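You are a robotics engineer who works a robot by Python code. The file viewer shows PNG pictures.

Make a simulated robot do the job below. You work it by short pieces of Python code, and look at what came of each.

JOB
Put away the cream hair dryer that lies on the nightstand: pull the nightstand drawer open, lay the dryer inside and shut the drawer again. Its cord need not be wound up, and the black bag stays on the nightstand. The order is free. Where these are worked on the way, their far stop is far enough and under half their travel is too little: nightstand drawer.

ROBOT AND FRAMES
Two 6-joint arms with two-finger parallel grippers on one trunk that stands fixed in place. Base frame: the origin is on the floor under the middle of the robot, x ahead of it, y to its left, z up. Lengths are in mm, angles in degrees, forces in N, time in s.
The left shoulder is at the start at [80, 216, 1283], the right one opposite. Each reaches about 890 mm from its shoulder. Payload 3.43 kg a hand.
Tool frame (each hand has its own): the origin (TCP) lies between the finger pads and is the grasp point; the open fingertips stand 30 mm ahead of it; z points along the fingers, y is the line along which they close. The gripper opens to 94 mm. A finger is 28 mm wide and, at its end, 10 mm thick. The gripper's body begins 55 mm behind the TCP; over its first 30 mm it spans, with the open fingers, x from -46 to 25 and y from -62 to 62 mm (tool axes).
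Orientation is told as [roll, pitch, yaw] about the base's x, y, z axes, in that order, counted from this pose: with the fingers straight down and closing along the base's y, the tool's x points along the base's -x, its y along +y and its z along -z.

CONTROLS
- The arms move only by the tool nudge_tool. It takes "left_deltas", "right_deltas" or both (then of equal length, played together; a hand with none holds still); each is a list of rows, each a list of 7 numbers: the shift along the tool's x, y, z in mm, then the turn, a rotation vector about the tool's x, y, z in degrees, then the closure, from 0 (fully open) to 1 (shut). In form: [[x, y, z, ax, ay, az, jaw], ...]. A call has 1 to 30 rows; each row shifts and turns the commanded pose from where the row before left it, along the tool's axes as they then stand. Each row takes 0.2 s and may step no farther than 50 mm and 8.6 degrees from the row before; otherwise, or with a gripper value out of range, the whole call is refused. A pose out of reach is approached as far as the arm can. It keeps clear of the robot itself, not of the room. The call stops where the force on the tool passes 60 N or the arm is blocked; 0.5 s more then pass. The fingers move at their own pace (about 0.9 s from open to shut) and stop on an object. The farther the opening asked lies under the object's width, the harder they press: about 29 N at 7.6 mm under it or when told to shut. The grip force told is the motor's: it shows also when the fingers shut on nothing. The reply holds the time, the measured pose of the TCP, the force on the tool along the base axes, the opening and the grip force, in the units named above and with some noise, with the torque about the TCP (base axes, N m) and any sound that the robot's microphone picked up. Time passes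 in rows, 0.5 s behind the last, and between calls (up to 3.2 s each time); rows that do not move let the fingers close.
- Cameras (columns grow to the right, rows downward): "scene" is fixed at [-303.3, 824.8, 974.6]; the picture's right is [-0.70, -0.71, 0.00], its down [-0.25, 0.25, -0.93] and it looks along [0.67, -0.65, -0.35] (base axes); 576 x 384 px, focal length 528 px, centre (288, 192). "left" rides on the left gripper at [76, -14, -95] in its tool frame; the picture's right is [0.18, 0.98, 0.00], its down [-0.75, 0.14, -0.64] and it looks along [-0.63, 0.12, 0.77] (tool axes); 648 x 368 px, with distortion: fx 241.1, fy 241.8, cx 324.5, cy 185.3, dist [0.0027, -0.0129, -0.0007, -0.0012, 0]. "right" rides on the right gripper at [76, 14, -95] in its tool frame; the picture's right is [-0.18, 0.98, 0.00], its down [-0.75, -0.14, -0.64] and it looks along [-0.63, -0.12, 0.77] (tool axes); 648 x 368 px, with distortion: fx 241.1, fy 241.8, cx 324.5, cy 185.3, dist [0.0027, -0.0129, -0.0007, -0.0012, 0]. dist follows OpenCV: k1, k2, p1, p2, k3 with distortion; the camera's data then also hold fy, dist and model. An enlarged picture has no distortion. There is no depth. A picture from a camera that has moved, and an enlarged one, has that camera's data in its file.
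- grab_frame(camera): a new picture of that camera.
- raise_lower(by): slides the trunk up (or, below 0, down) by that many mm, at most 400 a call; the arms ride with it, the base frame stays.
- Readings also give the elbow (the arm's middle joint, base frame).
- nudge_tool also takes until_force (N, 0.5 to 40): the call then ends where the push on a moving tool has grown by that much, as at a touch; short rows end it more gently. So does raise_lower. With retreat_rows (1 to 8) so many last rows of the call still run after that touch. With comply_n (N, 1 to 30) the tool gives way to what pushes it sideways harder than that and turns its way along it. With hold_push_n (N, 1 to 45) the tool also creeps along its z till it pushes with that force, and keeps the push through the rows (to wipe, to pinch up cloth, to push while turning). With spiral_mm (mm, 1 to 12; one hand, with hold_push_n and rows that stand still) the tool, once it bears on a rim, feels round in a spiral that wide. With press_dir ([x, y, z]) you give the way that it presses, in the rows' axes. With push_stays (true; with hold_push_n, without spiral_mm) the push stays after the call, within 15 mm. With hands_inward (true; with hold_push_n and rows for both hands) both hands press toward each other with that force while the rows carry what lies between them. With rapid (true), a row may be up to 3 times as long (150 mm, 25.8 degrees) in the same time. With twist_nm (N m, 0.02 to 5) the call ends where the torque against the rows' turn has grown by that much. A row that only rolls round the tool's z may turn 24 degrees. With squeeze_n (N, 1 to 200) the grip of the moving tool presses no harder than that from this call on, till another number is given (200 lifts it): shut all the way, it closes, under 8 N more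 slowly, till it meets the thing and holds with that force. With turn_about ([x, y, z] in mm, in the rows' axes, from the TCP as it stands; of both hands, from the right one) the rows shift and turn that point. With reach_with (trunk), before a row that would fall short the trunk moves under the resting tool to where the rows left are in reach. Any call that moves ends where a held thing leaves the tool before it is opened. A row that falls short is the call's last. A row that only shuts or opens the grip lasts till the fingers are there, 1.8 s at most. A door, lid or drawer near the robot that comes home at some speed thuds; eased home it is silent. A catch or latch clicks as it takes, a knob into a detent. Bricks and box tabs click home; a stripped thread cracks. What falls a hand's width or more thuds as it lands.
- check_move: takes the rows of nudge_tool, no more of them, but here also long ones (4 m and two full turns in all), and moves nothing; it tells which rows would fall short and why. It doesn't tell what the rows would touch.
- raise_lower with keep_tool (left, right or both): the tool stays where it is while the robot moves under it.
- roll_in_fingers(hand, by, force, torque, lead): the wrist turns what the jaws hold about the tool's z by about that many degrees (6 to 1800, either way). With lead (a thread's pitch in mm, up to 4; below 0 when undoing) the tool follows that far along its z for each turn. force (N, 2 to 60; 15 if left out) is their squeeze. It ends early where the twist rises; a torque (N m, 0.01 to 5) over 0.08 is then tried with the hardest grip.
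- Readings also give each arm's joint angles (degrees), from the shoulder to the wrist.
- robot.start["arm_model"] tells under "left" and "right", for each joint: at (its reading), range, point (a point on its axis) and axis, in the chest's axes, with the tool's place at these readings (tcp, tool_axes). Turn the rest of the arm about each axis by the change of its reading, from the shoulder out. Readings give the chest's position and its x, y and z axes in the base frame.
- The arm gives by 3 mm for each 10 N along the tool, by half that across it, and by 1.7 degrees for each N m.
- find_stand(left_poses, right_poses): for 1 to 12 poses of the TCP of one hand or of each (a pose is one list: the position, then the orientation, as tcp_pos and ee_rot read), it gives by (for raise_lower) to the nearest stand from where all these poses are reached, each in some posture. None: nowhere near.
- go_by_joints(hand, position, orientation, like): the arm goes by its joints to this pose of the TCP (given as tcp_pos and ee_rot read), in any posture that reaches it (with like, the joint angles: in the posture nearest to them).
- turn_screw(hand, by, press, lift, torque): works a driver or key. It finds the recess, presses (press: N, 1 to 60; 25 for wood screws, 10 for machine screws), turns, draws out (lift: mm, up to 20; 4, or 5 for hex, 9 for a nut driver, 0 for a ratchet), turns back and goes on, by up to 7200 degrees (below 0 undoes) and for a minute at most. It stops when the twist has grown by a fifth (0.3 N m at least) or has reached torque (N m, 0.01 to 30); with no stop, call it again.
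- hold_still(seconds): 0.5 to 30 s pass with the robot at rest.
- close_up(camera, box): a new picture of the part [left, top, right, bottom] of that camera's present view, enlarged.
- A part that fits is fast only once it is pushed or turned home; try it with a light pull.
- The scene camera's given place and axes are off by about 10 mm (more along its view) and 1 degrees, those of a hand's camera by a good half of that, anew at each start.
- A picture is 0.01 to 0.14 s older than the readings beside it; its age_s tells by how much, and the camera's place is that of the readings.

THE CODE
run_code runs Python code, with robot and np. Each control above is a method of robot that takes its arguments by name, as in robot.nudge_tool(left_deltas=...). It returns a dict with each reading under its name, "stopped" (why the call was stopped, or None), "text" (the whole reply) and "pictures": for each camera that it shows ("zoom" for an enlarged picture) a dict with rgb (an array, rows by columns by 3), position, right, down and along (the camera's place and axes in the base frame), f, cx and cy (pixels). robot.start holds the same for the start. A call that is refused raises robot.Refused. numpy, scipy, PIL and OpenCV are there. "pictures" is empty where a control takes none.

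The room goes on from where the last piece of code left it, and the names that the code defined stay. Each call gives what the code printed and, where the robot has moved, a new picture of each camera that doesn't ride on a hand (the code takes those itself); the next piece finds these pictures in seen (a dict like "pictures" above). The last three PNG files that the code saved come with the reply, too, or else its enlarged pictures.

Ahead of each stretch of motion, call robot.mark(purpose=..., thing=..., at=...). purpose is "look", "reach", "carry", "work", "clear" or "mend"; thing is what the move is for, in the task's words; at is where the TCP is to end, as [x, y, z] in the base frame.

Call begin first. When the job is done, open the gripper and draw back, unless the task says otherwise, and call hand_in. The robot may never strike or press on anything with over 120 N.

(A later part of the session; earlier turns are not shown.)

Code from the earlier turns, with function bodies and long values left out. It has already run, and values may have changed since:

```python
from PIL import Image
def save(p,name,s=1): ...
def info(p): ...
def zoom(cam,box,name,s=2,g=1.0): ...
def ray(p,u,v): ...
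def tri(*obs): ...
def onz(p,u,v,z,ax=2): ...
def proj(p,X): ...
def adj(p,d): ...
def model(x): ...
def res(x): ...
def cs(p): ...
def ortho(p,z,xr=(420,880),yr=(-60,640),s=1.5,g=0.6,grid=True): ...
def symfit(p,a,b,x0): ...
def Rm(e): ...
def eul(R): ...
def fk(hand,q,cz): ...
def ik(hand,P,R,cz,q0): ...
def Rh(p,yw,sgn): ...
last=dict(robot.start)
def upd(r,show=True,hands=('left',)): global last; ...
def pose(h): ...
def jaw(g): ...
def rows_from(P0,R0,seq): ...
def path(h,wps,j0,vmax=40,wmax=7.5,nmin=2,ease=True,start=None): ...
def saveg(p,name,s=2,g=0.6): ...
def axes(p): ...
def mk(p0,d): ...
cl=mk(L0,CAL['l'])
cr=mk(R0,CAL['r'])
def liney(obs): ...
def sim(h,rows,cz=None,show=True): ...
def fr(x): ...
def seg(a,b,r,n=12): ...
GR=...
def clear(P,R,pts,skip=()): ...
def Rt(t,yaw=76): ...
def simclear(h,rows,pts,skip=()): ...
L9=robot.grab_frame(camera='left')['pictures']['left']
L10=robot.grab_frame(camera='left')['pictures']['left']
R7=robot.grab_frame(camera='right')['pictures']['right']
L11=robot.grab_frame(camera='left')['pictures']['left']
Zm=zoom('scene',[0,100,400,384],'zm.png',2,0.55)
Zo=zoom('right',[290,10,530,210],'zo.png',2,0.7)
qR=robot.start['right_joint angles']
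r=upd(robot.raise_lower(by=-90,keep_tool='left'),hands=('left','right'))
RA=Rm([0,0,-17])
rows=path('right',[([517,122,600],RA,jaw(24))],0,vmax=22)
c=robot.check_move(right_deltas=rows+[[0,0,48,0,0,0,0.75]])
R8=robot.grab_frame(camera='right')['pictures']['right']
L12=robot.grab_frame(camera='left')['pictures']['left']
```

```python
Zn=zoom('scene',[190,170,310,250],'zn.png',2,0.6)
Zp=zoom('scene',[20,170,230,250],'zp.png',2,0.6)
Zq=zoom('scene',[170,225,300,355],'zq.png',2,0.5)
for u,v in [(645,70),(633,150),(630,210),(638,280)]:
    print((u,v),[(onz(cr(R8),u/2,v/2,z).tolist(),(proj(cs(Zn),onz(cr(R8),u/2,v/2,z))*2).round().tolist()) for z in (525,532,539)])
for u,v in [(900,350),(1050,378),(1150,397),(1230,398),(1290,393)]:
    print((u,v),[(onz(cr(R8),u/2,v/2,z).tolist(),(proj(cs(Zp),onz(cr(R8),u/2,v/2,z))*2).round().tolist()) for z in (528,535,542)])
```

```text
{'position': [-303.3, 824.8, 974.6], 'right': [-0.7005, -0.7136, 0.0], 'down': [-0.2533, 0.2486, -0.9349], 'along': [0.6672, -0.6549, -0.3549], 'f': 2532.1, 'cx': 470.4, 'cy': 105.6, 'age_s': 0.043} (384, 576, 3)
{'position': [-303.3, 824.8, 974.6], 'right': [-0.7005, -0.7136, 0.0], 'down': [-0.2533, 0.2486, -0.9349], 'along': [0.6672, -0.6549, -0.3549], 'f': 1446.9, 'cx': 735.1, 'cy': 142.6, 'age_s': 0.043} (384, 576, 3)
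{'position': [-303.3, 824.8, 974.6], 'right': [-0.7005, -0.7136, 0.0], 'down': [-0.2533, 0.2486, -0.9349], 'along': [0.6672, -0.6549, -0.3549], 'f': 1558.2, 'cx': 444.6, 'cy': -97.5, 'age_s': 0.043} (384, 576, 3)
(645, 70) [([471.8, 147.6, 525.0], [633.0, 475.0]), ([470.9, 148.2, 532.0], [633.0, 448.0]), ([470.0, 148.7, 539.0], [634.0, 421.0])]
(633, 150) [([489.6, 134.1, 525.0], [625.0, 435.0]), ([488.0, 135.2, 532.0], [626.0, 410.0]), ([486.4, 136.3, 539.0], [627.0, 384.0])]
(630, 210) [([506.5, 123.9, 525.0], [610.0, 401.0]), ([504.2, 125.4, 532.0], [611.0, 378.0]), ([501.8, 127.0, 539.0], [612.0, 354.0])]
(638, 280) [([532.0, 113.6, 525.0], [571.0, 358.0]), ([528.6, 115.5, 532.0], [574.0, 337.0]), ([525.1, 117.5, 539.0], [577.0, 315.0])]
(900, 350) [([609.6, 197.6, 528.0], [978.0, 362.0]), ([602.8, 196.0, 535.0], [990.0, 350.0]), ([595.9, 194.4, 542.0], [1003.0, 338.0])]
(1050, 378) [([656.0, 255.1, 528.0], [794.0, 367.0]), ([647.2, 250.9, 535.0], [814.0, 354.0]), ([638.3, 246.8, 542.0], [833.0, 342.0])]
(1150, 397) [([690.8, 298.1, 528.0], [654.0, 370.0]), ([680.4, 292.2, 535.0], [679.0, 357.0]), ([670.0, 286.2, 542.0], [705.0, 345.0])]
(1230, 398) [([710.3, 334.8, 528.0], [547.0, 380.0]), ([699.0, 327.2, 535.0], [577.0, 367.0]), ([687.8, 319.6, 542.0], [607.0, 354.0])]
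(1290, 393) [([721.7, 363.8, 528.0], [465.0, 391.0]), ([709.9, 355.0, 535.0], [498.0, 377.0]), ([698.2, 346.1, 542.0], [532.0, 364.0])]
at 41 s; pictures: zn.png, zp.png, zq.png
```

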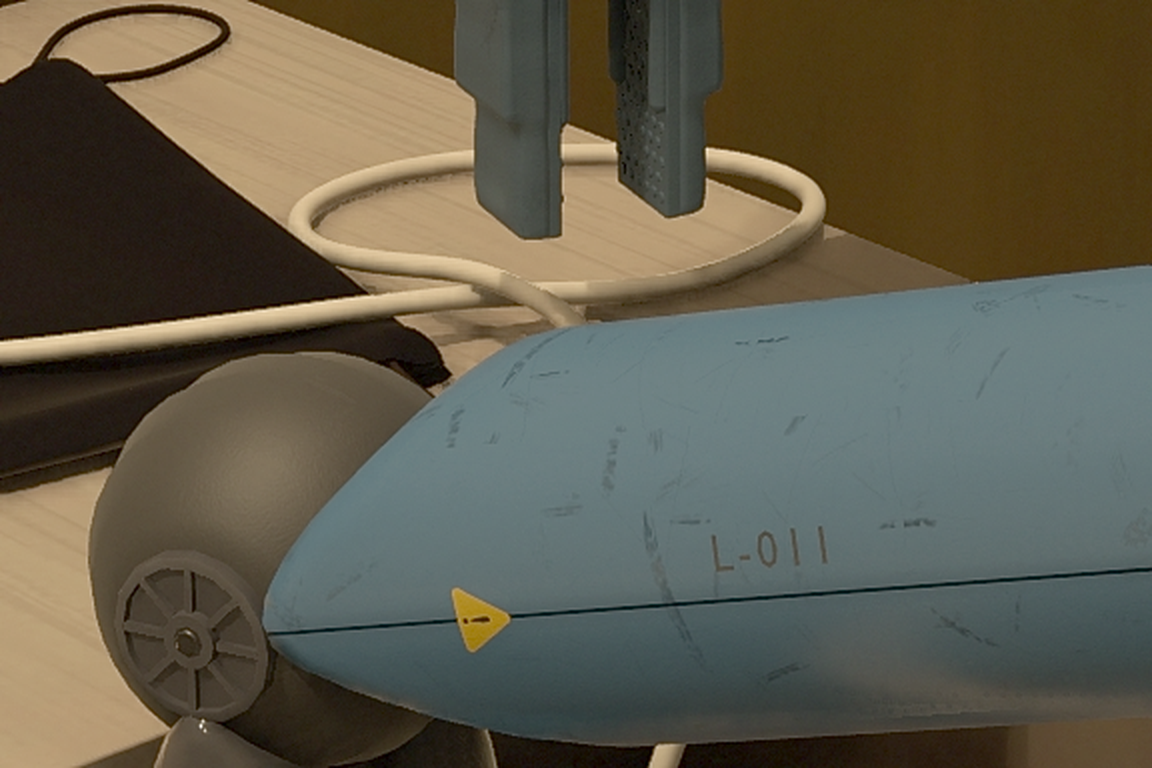

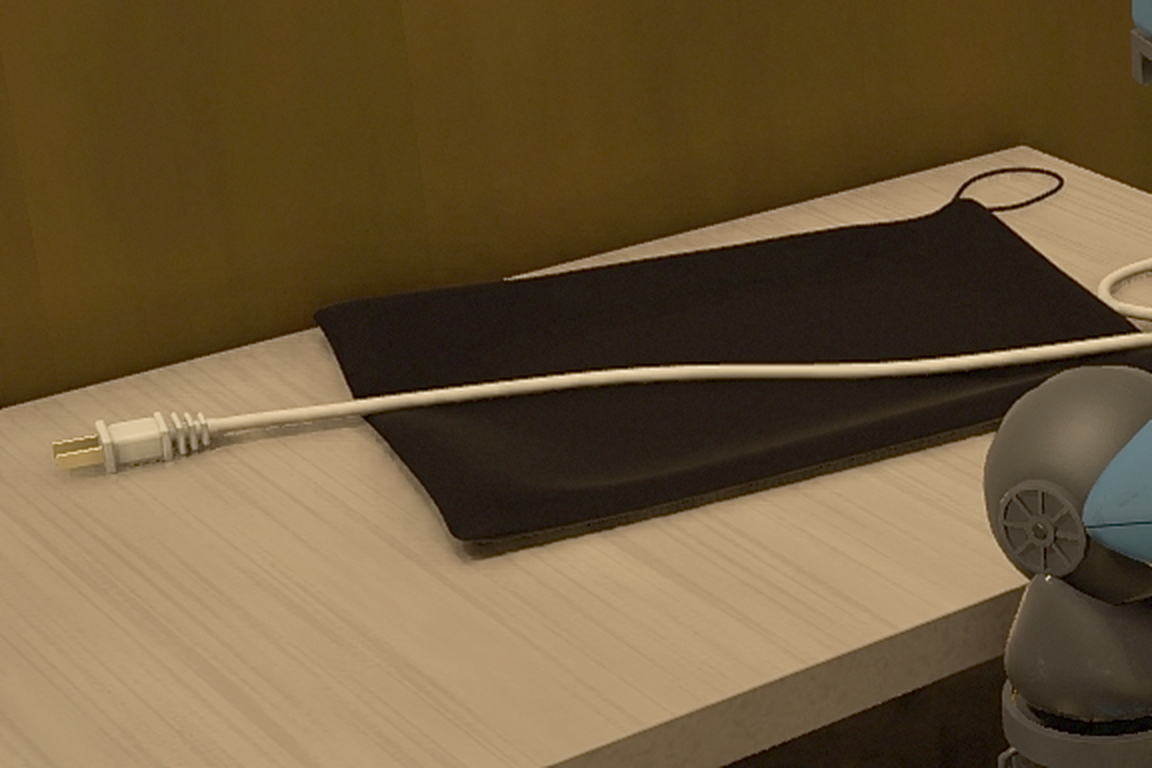

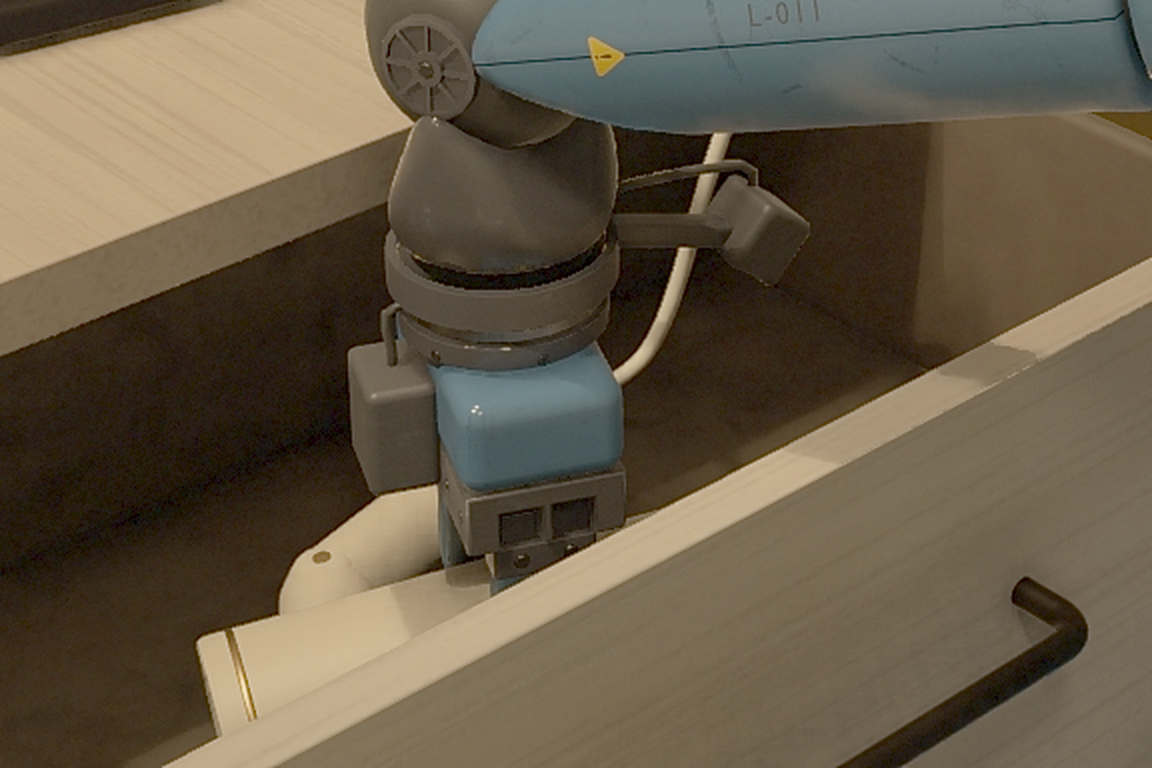

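```python
RA=Rm([0,0,-21]); GA=np.array([514,121,555.])
robot.mark(purpose='reach',thing="hair dryer's cord",at=GA.tolist())
r=upd(robot.nudge_tool(right_deltas=path('right',[(GA,RA,jaw(24))],jaw(24),vmax=12)),hands=('right',))
if np.linalg.norm(r['right_contact_force'])<4:
    r=upd(robot.nudge_tool(right_deltas=[[0,0,0,0,0,0,1]],squeeze_n=15),hands=('right',))
    R9=robot.grab_frame(camera='right')['pictures']['right']; saveg(R9,'r9.png',2,0.8)
    if r['right_finger_gap']>2.5:
        robot.mark(purpose='carry',thing="hair dryer's cord",at=[435,125,575])
        upd(robot.nudge_tool(right_deltas=path('right',[(GA+[-15,0,12],RA,1),([435,125,575],Rm([0,0,-32]),1)],1,vmax=15)),hands=('left','right'))
R10=robot.grab_frame(camera='right')['pictures']['right']; saveg(R10,'r10.png',2,0.7)
Zq=zoom('scene',[120,160,380,360],'zq.png',2,0.5)
```

```text
t 42.4 stopped: None
right {'tcp_pos': [515.1, 121.3, 554.4], 'ee_rot': [-0.1, 0.2, -21.2], 'contact_force': [-0.2, 0.0, -0.1], 'ft_torque': [0.0, 0.0, -0.01], 'finger_gap': 24.5, 'grip_force': 0.0, 'joint angles': [-37.7, 34.0, 0.0, 54.7, 0.1, -88.9, 58.9], 'elbow': [265.7, -72.2, 801.9]}
  > right joints allow a turn about the tool's z of: [110.0, -230.0]
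  > chest position: [0.2, 0.1, 1083.6]
t 44.6 stopped: None
right {'tcp_pos': [512.7, 120.5, 554.4], 'ee_rot': [0.2, 0.1, -21.1], 'contact_force': [-1.1, -0.3, 0.4], 'mean force': [0.16, 0.47, 0.02], 'ft_torque': [0.01, 0.01, 0.0], 'finger_gap': 5.4, 'grip_force': 15.8, 'joint angles': [-37.7, 33.5, 0.0, 55.5, 0.2, -88.9, 58.8], 'elbow': [261.3, -72.2, 803.5]}
  > right joints allow a turn about the tool's z of: [110.0, -230.0]
  > chest position: [0.2, 0.1, 1083.5]
t 46.6 stopped: None
left {'tcp_pos': [360.8, 326.2, 391.9], 'ee_rot': [0.0, -0.1, 65.8], 'contact_force': [-0.1, 0.1, -4.0], 'ft_torque': [-0.06, 0.09, -0.01], 'finger_gap': 57.4, 'grip_force': 28.8, 'joint angles': [21.3, -5.0, 0.0, 79.2, -0.2, -74.1, 44.6], 'elbow': [86.2, 217.9, 717.8]}
right {'tcp_pos': [436.2, 126.1, 574.7], 'ee_rot': [-0.3, -0.1, -31.9], 'contact_force': [0.1, -0.4, -0.3], 'ft_torque': [-0.02, -0.02, 0.0], 'finger_gap': 5.3, 'grip_force': 15.3, 'joint angles': [-43.8, 22.7, 0.0, 76.9, -0.2, -99.8, 75.6], 'elbow': [207.0, -94.9, 768.5]}
  > right joints allow a turn about the tool's z of: [90.0, -240.0]
  > chest position: [0.2, 0.1, 1083.6]
{'position': [-303.3, 824.8, 974.6], 'right': [-0.7005, -0.7136, 0.0], 'down': [-0.2533, 0.2486, -0.9349], 'along': [0.6672, -0.6549, -0.3549], 'f': 1012.8, 'cx': 361.0, 'cy': 61.4, 'age_s': 0.052} (384, 576, 3)
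at 47 s; pictures: scene, r9.png, r10.png, zq.png
```

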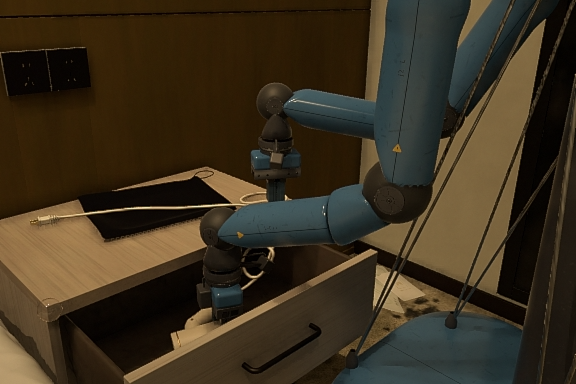

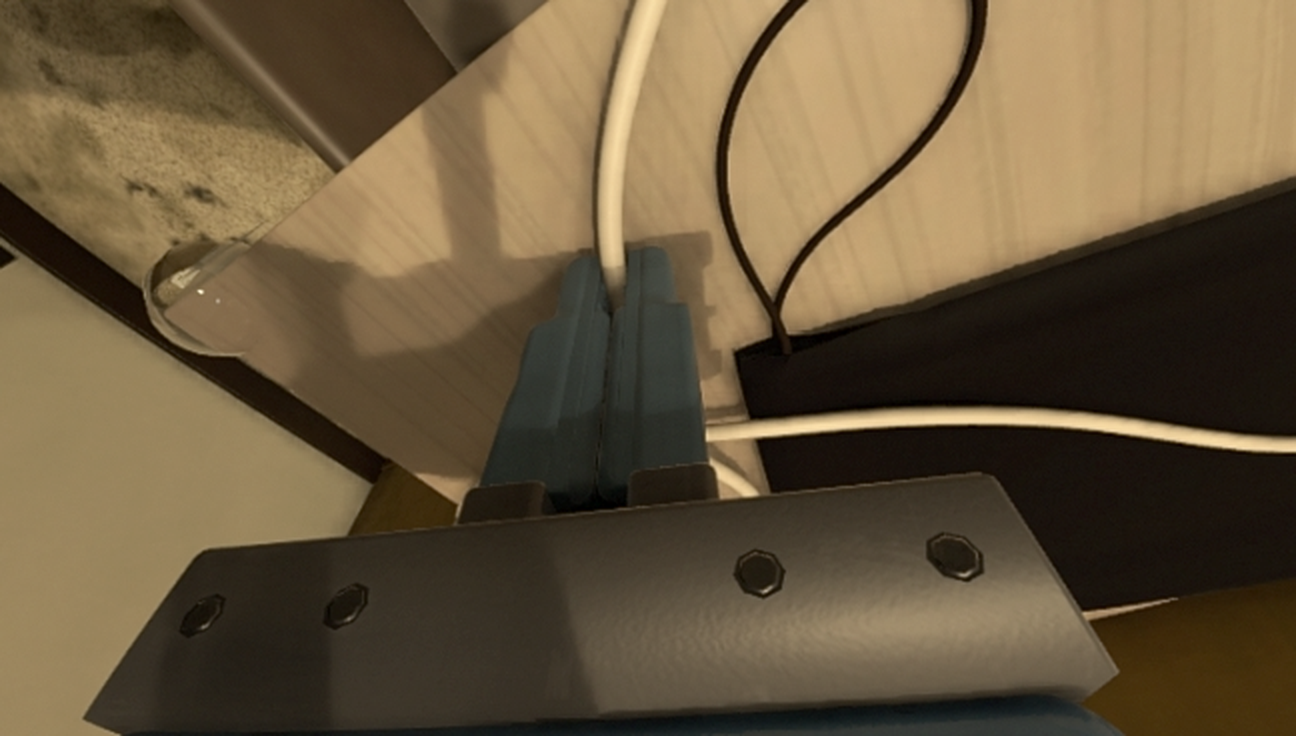

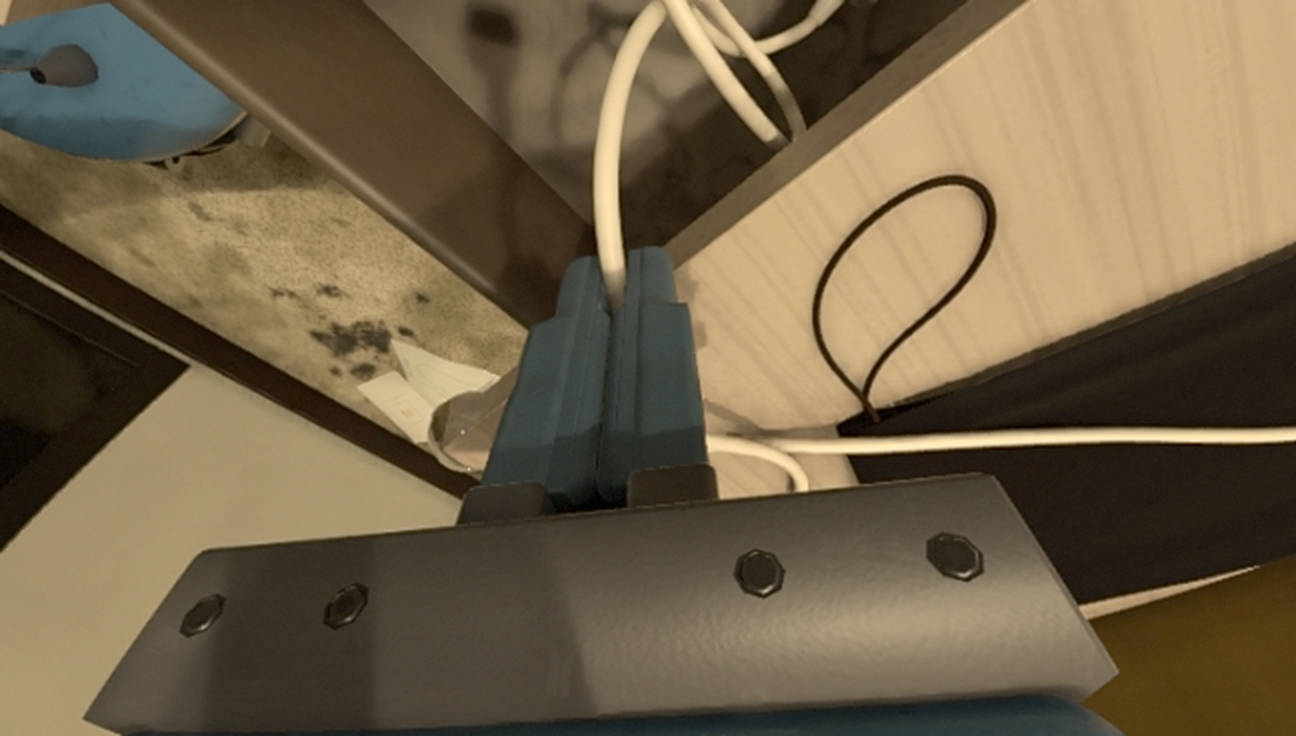

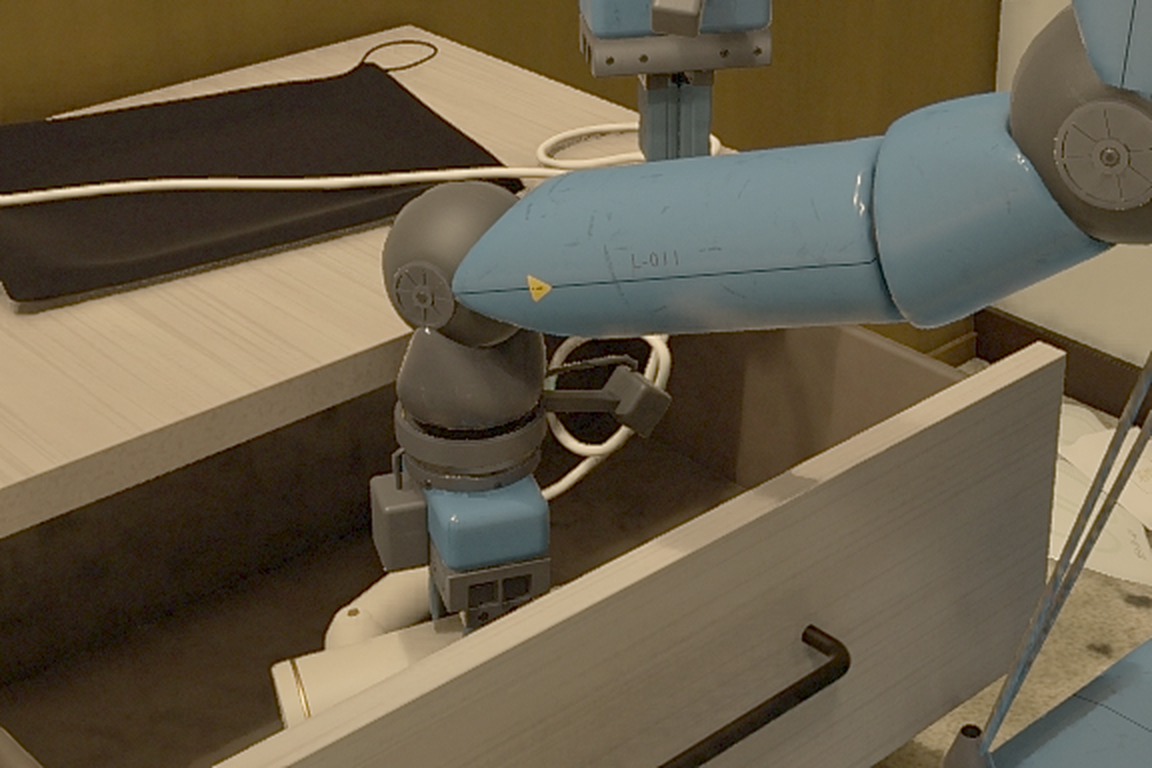

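```python
robot.mark(purpose='carry',thing='cream hair dryer',at=[360,355,369])
rows=path('left',[([360,352,380],Rt(0,66),1),([360,355,358],Rt(0,66),1)],1,vmax=4.5,ease=False)
upd(robot.nudge_tool(left_deltas=rows,until_force=3.5),hands=('left','right'))
L13=robot.grab_frame(camera='left')['pictures']['left']; saveg(L13,'l13.png')
Zq=zoom('scene',[120,160,380,360],'zq.png',2,0.5)
Zp=zoom('scene',[20,170,230,250],'zp.png',2,0.6)
```

```text
t 49.6 stopped: stopped in row 12 (left hand): the force on the tool changed by as much as was asked; the commanded pose now lies on the row's line, as far along as the tool got
left {'tcp_pos': [359.2, 354.1, 365.9], 'ee_rot': [0.1, -0.2, 66.1], 'contact_force': [-1.5, 1.6, -2.7], 'ft_torque': [0.0, 0.11, 0.03], 'finger_gap': 57.6, 'grip_force': 29.2, 'joint angles': [26.2, -1.2, 0.0, 70.1, -0.3, -68.8, 40.1], 'elbow': [105.6, 226.2, 719.6]}
right {'tcp_pos': [436.5, 126.1, 574.8], 'ee_rot': [-0.4, -0.2, -31.8], 'contact_force': [-0.9, -0.4, -0.3], 'ft_torque': [0.02, -0.03, 0.0], 'finger_gap': 5.3, 'grip_force': 15.0, 'joint angles': [-43.8, 22.8, 0.0, 76.8, -0.1, -99.8, 75.5], 'elbow': [207.0, -94.9, 768.5]}
  > left joints allow a turn about the tool's z of: [210.0, -130.0]
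  > chest position: [-0.0, -0.1, 1083.5]
  > stopped in row 12 (left hand): the force on the tool changed by as much as was asked; the commanded pose now lies on the row's line, as far along as the tool got
{'position': [-303.3, 824.8, 974.6], 'right': [-0.7005, -0.7136, 0.0], 'down': [-0.2533, 0.2486, -0.9349], 'along': [0.6672, -0.6549, -0.3549], 'f': 1012.8, 'cx': 361.0, 'cy': 61.4, 'age_s': 0.039} (384, 576, 3)
{'position': [-303.3, 824.8, 974.6], 'right': [-0.7005, -0.7136, 0.0], 'down': [-0.2533, 0.2486, -0.9349], 'along': [0.6672, -0.6549, -0.3549], 'f': 1446.9, 'cx': 735.1, 'cy': 142.6, 'age_s': 0.039} (384, 576, 3)
at 50 s; pictures: scene, l13.png, zq.png, zp.png
```

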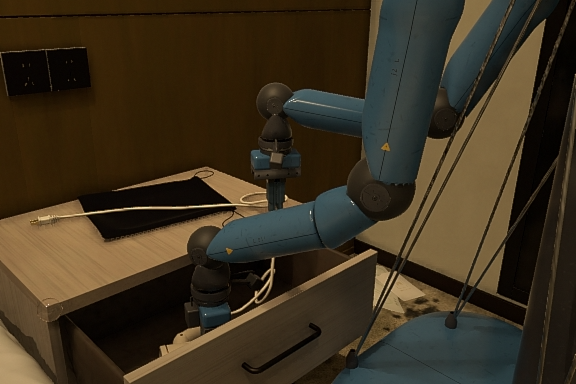

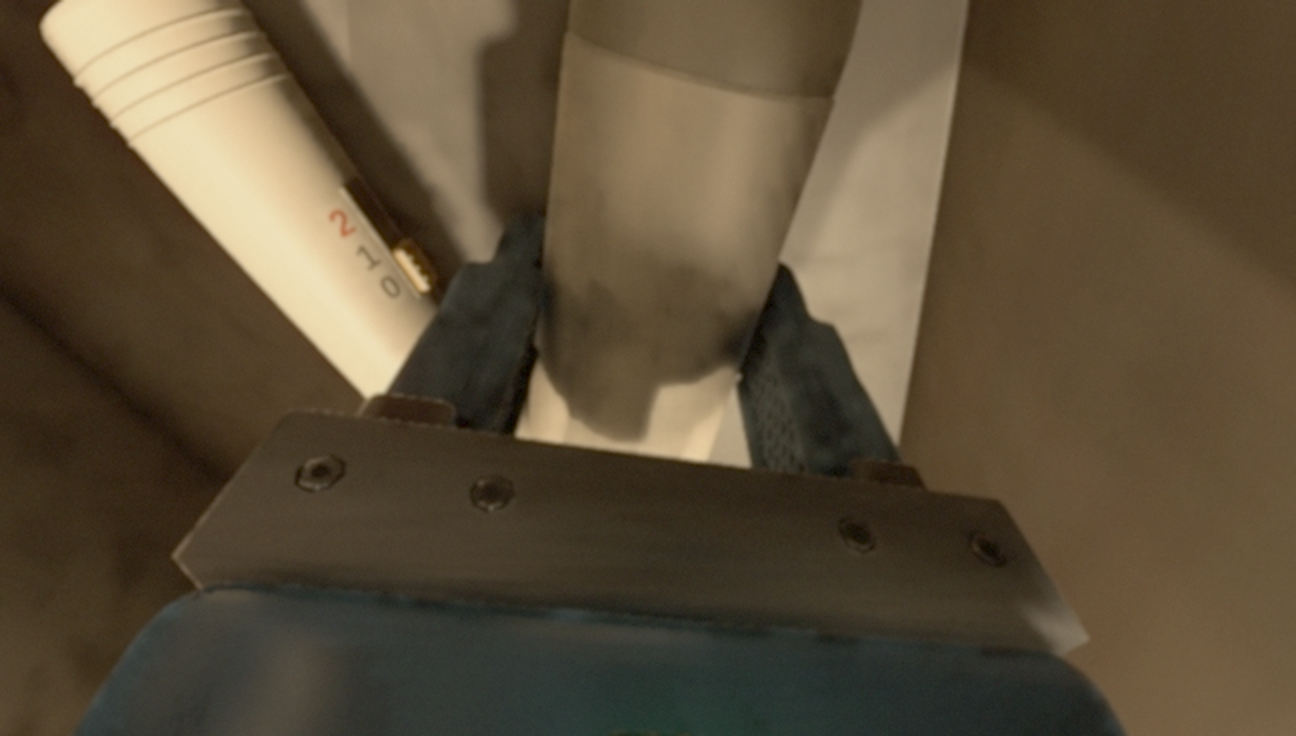

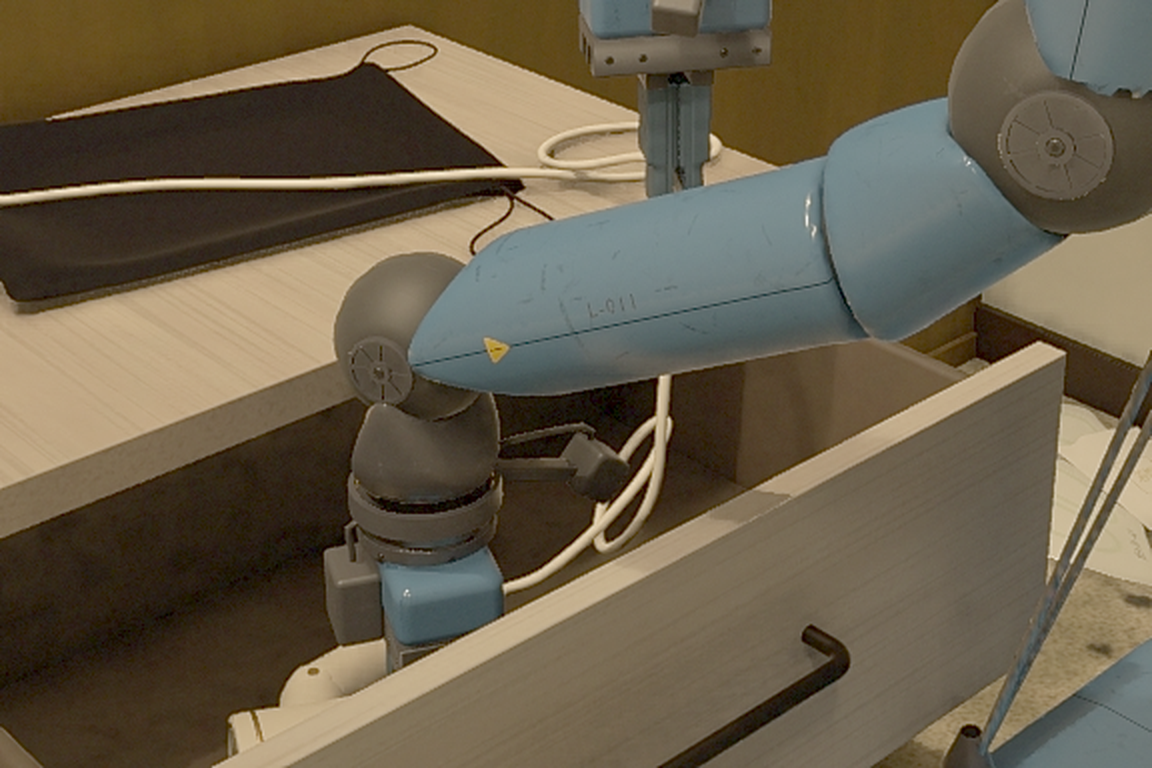

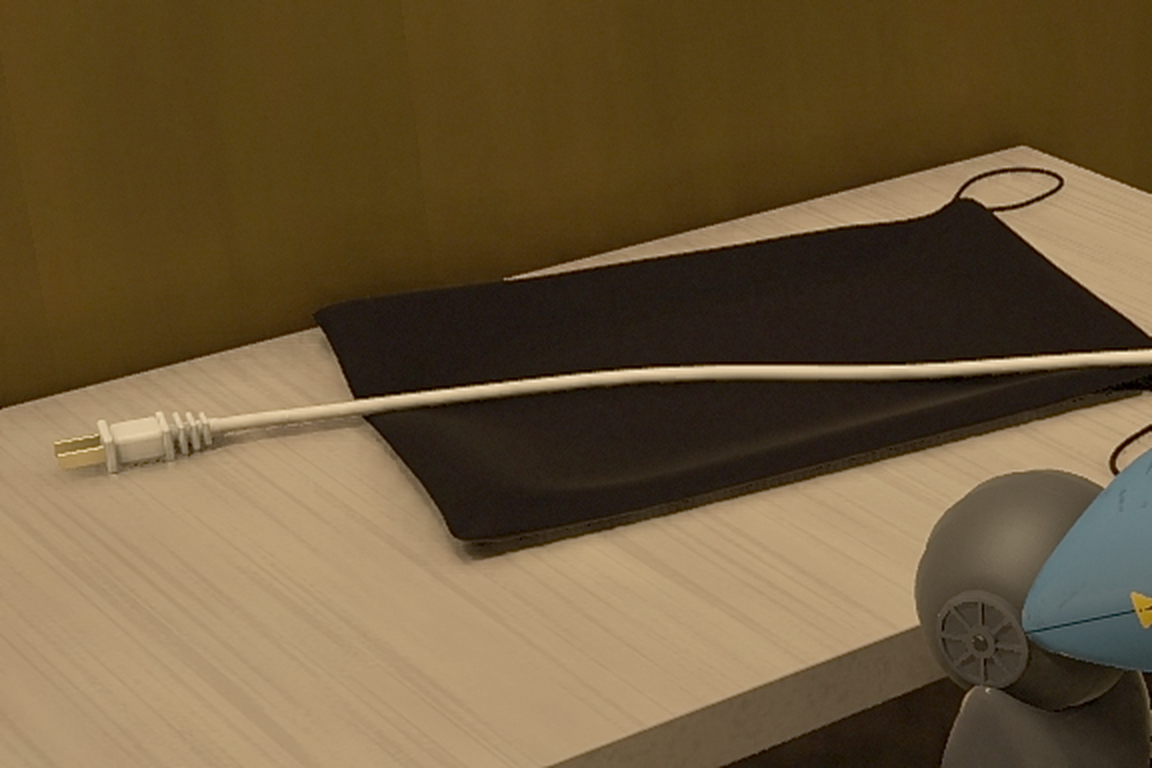

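```python
for u,v in [(1000,437),(1150,434),(1290,432)]:
    print((u,v),[(onz(cr(R10),u/2,v/2,z).tolist(),(proj(cs(Zp),onz(cr(R10),u/2,v/2,z))*2).round().tolist()) for z in (528,535,542)])
print([onz(cs(Zp),u/2,v/2,529).tolist() for u,v in [(600,378),(700,372),(800,373),(900,371),(1000,365)]])
P,R=pose('left')
RB=Rm([0,0,52]); GB=np.array([672,280,558.])
wps=[(P+[0,0,70],R,jaw(66)),(P+[2,0,150],R,jaw(60)),([395,348,590],Rm([0,0,64]),jaw(40)),([540,312,612],Rm([0,0,57]),jaw(22)),([670,280,602],RB,jaw(20))]
rows=path('left',wps,jaw(66),vmax=30); simclear('left',rows,GR)
c=robot.check_move(left_deltas=rows+[[0,0,48,0,0,0,0.8]]); print(c['text'])
if 'every row' in c['text']:
    robot.mark(purpose='clear',thing='cream hair dryer',at=(P+[0,0,150]).tolist())
    upd(robot.nudge_tool(left_deltas=[[0,0,0,0,0,0,jaw(66)]]))
    L14=robot.grab_frame(camera='left')['pictures']['left']; saveg(L14,'l14.png')
```

```text
(1000, 437) [([595.0, 188.3, 528.0], [1018.0, 366.0]), ([584.2, 187.9, 535.0], [1034.0, 358.0]), ([573.5, 187.5, 542.0], [1051.0, 349.0])]
(1150, 434) [([635.8, 237.0, 528.0], [860.0, 369.0]), ([622.9, 234.1, 535.0], [883.0, 360.0]), ([610.1, 231.2, 542.0], [906.0, 351.0])]
(1290, 432) [([679.9, 287.3, 528.0], [692.0, 371.0]), ([664.8, 281.8, 535.0], [723.0, 362.0]), ([649.7, 276.3, 542.0], [754.0, 352.0])]
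[[695.8, 319.3, 529.0], [674.5, 286.9, 529.0], [646.6, 258.1, 529.0], [621.2, 227.5, 529.0], [599.2, 194.2, 529.0]]
[('fwall', 20), ('fwall', 20), ('top', 21), ('top', 21), ('top', 32), ('top', 38), ('top', 29), ('top', 33), ('top', 42), ('top', 49), ('top', 54), ('top', 58), ('top', 61), ('top', 61), ('top', 60), ('top', 59), ('top', 56), ('top', 53), ('top', 51)]
every row is in reach
t 50.6 stopped: None
left {'tcp_pos': [359.4, 354.4, 366.1], 'ee_rot': [-0.1, -0.1, 66.0], 'contact_force': [-0.2, 0.3, 0.8], 'mean force': [-0.23, -0.14, -0.35], 'ft_torque': [-0.04, 0.04, -0.03], 'finger_gap': 65.5, 'grip_force': 0.1, 'joint angles': [26.5, -1.3, 0.0, 70.1, 0.1, -68.6, 39.6], 'elbow': [105.6, 226.2, 719.6]}
  > left joints allow a turn about the tool's z of: [210.0, -130.0]
  > chest position: [-0.0, -0.1, 1083.6]
at 51 s; pictures: scene, l14.png
```

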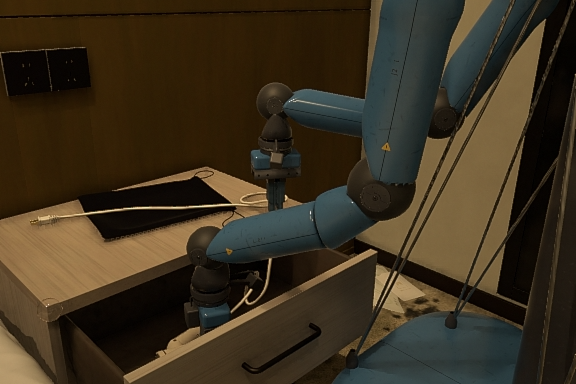

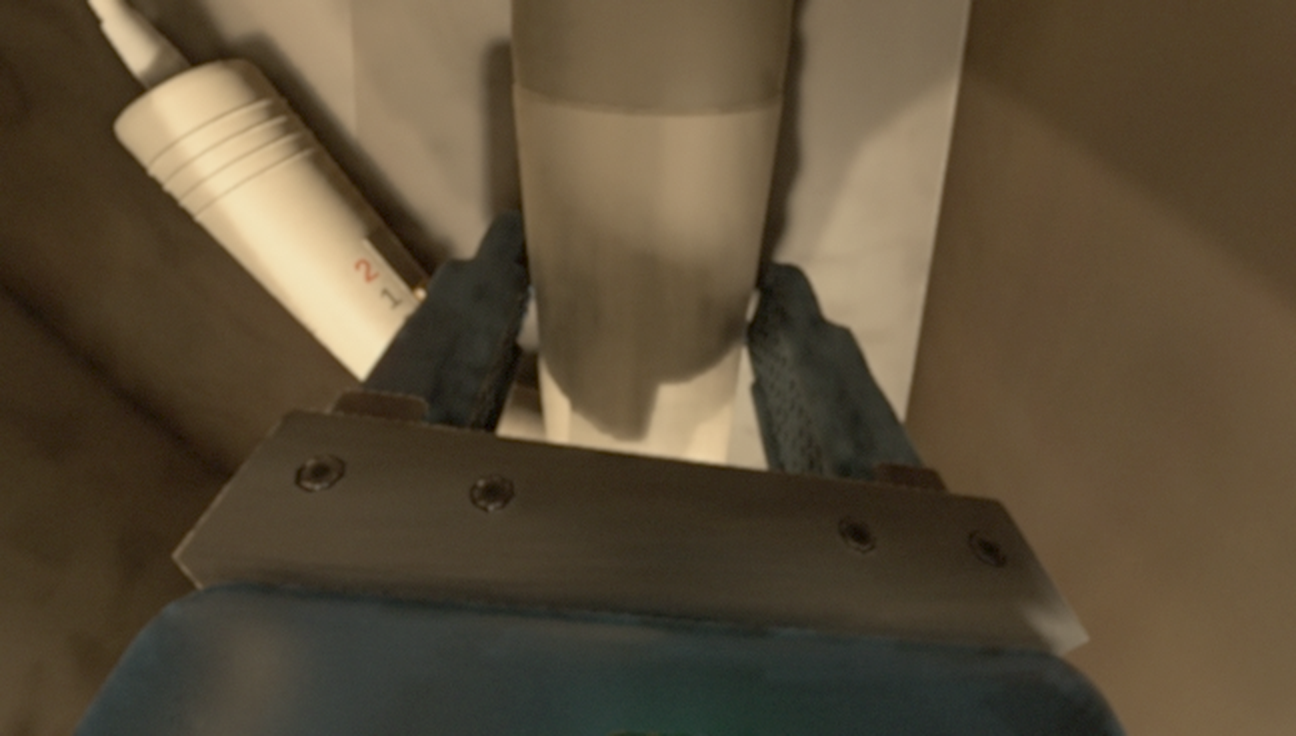

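```python
robot.mark(purpose='reach',thing="hair dryer's cord",at=GB.tolist())
P,R=pose('left')
wps=[(P+[0,0,70],R,jaw(66)),(P+[2,0,150],R,jaw(60)),([395,348,590],Rm([0,0,64]),jaw(40)),([540,312,612],Rm([0,0,56]),jaw(22)),([670,281,602],Rm([0,0,50]),jaw(20))]
rows=[[0,0,-5,0,0,0,jaw(66)],[0,0,-9,0,0,0,jaw(66)]]+path('left',wps,jaw(66),vmax=30,start=(P+[0,0,14],R))
upd(robot.nudge_tool(left_deltas=rows),hands=('left','right'))
L15=robot.grab_frame(camera='left')['pictures']['left']; saveg(L15,'l15.png')
Zq=zoom('scene',[120,200,400,384],'zq.png',2,0.5)
Zp=zoom('scene',[20,150,230,250],'zp.png',2,0.6)
```

```text
t 55.2 stopped: None
left {'tcp_pos': [673.1, 281.7, 602.7], 'ee_rot': [0.1, 0.1, 50.2], 'contact_force': [-0.3, 0.2, 0.8], 'ft_torque': [-0.03, 0.0, 0.0], 'finger_gap': 20.4, 'grip_force': 0.1, 'joint angles': [6.4, 44.3, 0.0, 44.5, 0.1, -89.0, 43.8], 'elbow': [360.3, 246.3, 849.5]}
right {'tcp_pos': [436.5, 126.0, 574.8], 'ee_rot': [-0.4, -0.2, -31.8], 'contact_force': [-0.1, 0.1, -0.8], 'ft_torque': [-0.04, -0.04, 0.0], 'finger_gap': 5.3, 'grip_force': 15.1, 'joint angles': [-43.8, 22.8, 0.0, 76.8, -0.1, -99.8, 75.5], 'elbow': [207.0, -94.9, 768.5]}
  > left joints allow a turn about the tool's z of: [210.0, -120.0]
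  > chest position: [0.1, -0.1, 1083.5]
{'position': [-303.3, 824.8, 974.6], 'right': [-0.7005, -0.7136, 0.0], 'down': [-0.2533, 0.2486, -0.9349], 'along': [0.6672, -0.6549, -0.3549], 'f': 1085.2, 'cx': 345.6, 'cy': -11.0, 'age_s': 0.024} (384, 576, 3)
{'position': [-303.3, 824.8, 974.6], 'right': [-0.7005, -0.7136, 0.0], 'down': [-0.2533, 0.2486, -0.9349], 'along': [0.6672, -0.6549, -0.3549], 'f': 1446.9, 'cx': 735.1, 'cy': 170.1, 'age_s': 0.024} (384, 576, 3)
at 55 s; pictures: scene, l15.png, zq.png, zp.png
```

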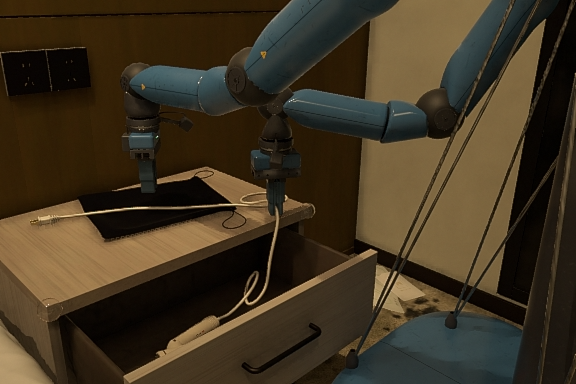

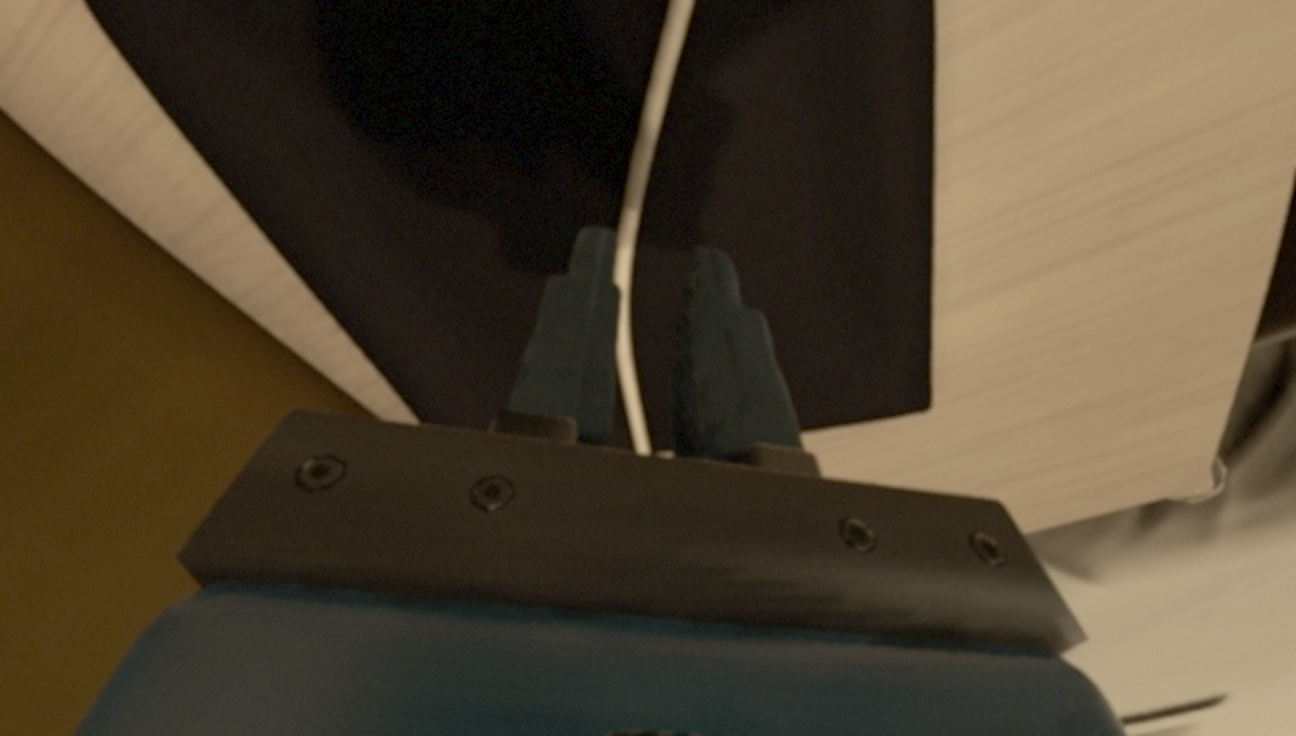

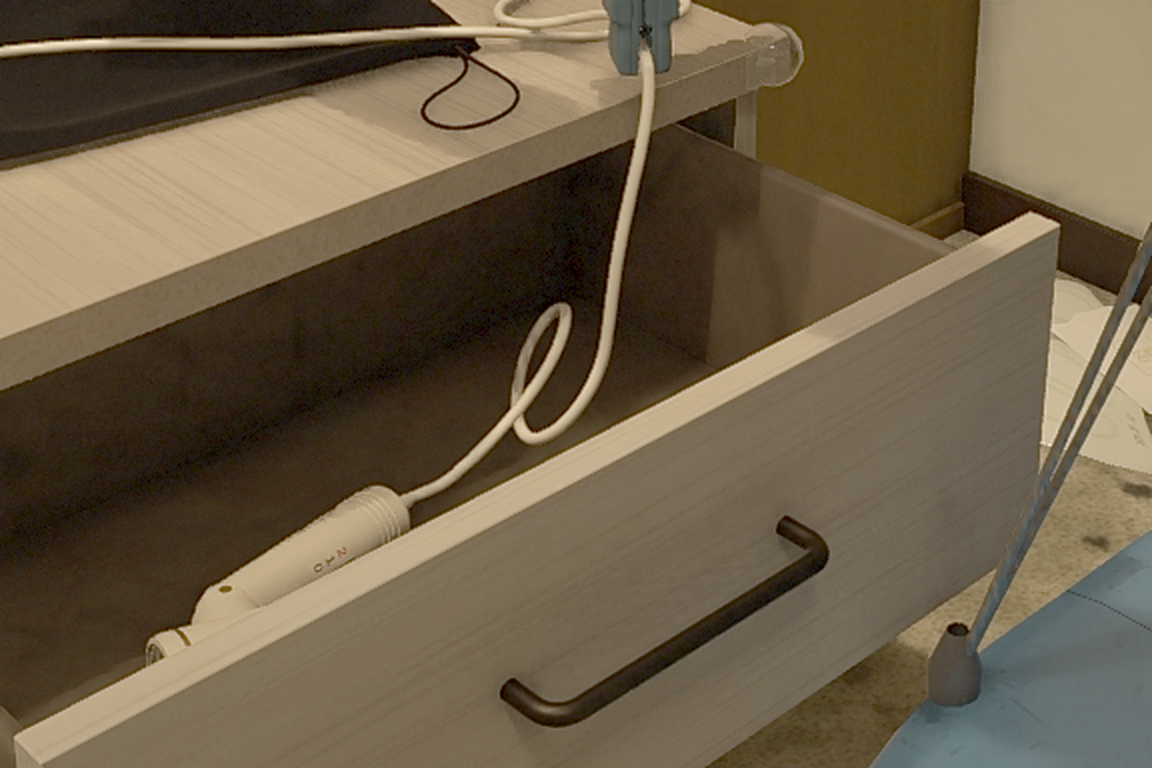

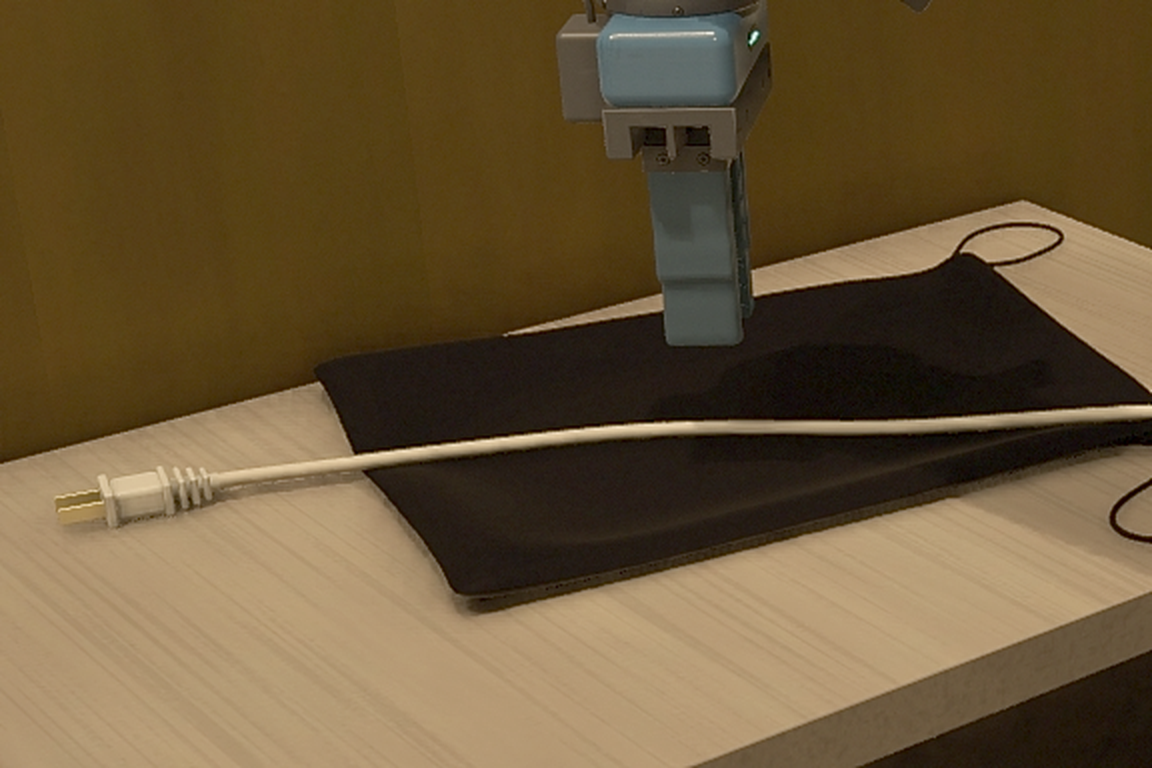

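```python
for u,v in [(650,130),(632,205),(624,260),(623,330)]:
    print((u,v),[(onz(cl(L15),u/2,v/2,z).tolist(),(proj(cs(Zp),onz(cl(L15),u/2,v/2,z))*2).round().tolist()) for z in (525,530,535)])
P,R=pose('left')
print('tip',proj(cs(Zp),[P+R@[sx*14,20,30] for sx in(-1,1)]+[P+R@[14,-10,30]])*2)
Zr=zoom('scene',[110,170,206,234],'zr.png',2,0.45)
Zs=zoom('left',[260,40,390,180],'zs.png',2,0.45)
Zt=zoom('right',[520,160,648,260],'zt.png',2,0.45)
```

```text
(650, 130) [([655.2, 253.8, 525.0], [798.0, 428.0]), ([654.6, 252.7, 530.0], [800.0, 417.0]), ([654.0, 251.6, 535.0], [803.0, 405.0])]
(632, 205) [([673.0, 272.4, 525.0], [734.0, 428.0]), ([671.8, 270.8, 530.0], [738.0, 416.0]), ([670.7, 269.2, 535.0], [742.0, 404.0])]
(624, 260) [([686.7, 289.7, 525.0], [679.0, 429.0]), ([685.2, 287.6, 530.0], [684.0, 418.0]), ([683.6, 285.4, 535.0], [690.0, 406.0])]
(623, 330) [([704.3, 318.1, 525.0], [593.0, 435.0]), ([702.2, 315.2, 530.0], [601.0, 423.0]), ([700.2, 312.2, 535.0], [609.0, 411.0])]
tip [[660.29 341.64]
 [733.17 340.37]
 [744.32 313.84]]
{'position': [-303.3, 824.8, 974.6], 'right': [-0.7005, -0.7136, 0.0], 'down': [-0.2533, 0.2486, -0.9349], 'along': [0.6672, -0.6549, -0.3549], 'f': 3165.1, 'cx': 1068.0, 'cy': 132.0, 'age_s': 0.024} (384, 576, 3)
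{'position': [634.2, 214.9, 696.9], 'right': [-0.873, 0.4877, 0.0019], 'down': [0.3758, 0.6704, 0.6398], 'along': [0.3107, 0.5593, -0.7685], 'f': 642.1, 'cx': 322.2, 'cy': 386.1, 'age_s': 0.034} (372, 648, 3)
{'position': [380.8, 178.8, 670.0], 'right': [0.6728, 0.7398, -0.0044], 'down': [0.5685, -0.5134, 0.6428], 'along': [0.4733, -0.435, -0.766], 'f': 849.5, 'cx': -628.6, 'cy': 92.4, 'age_s': 0.04} (372, 648, 3)
at 55 s; pictures: zr.png, zs.png, zt.png
```

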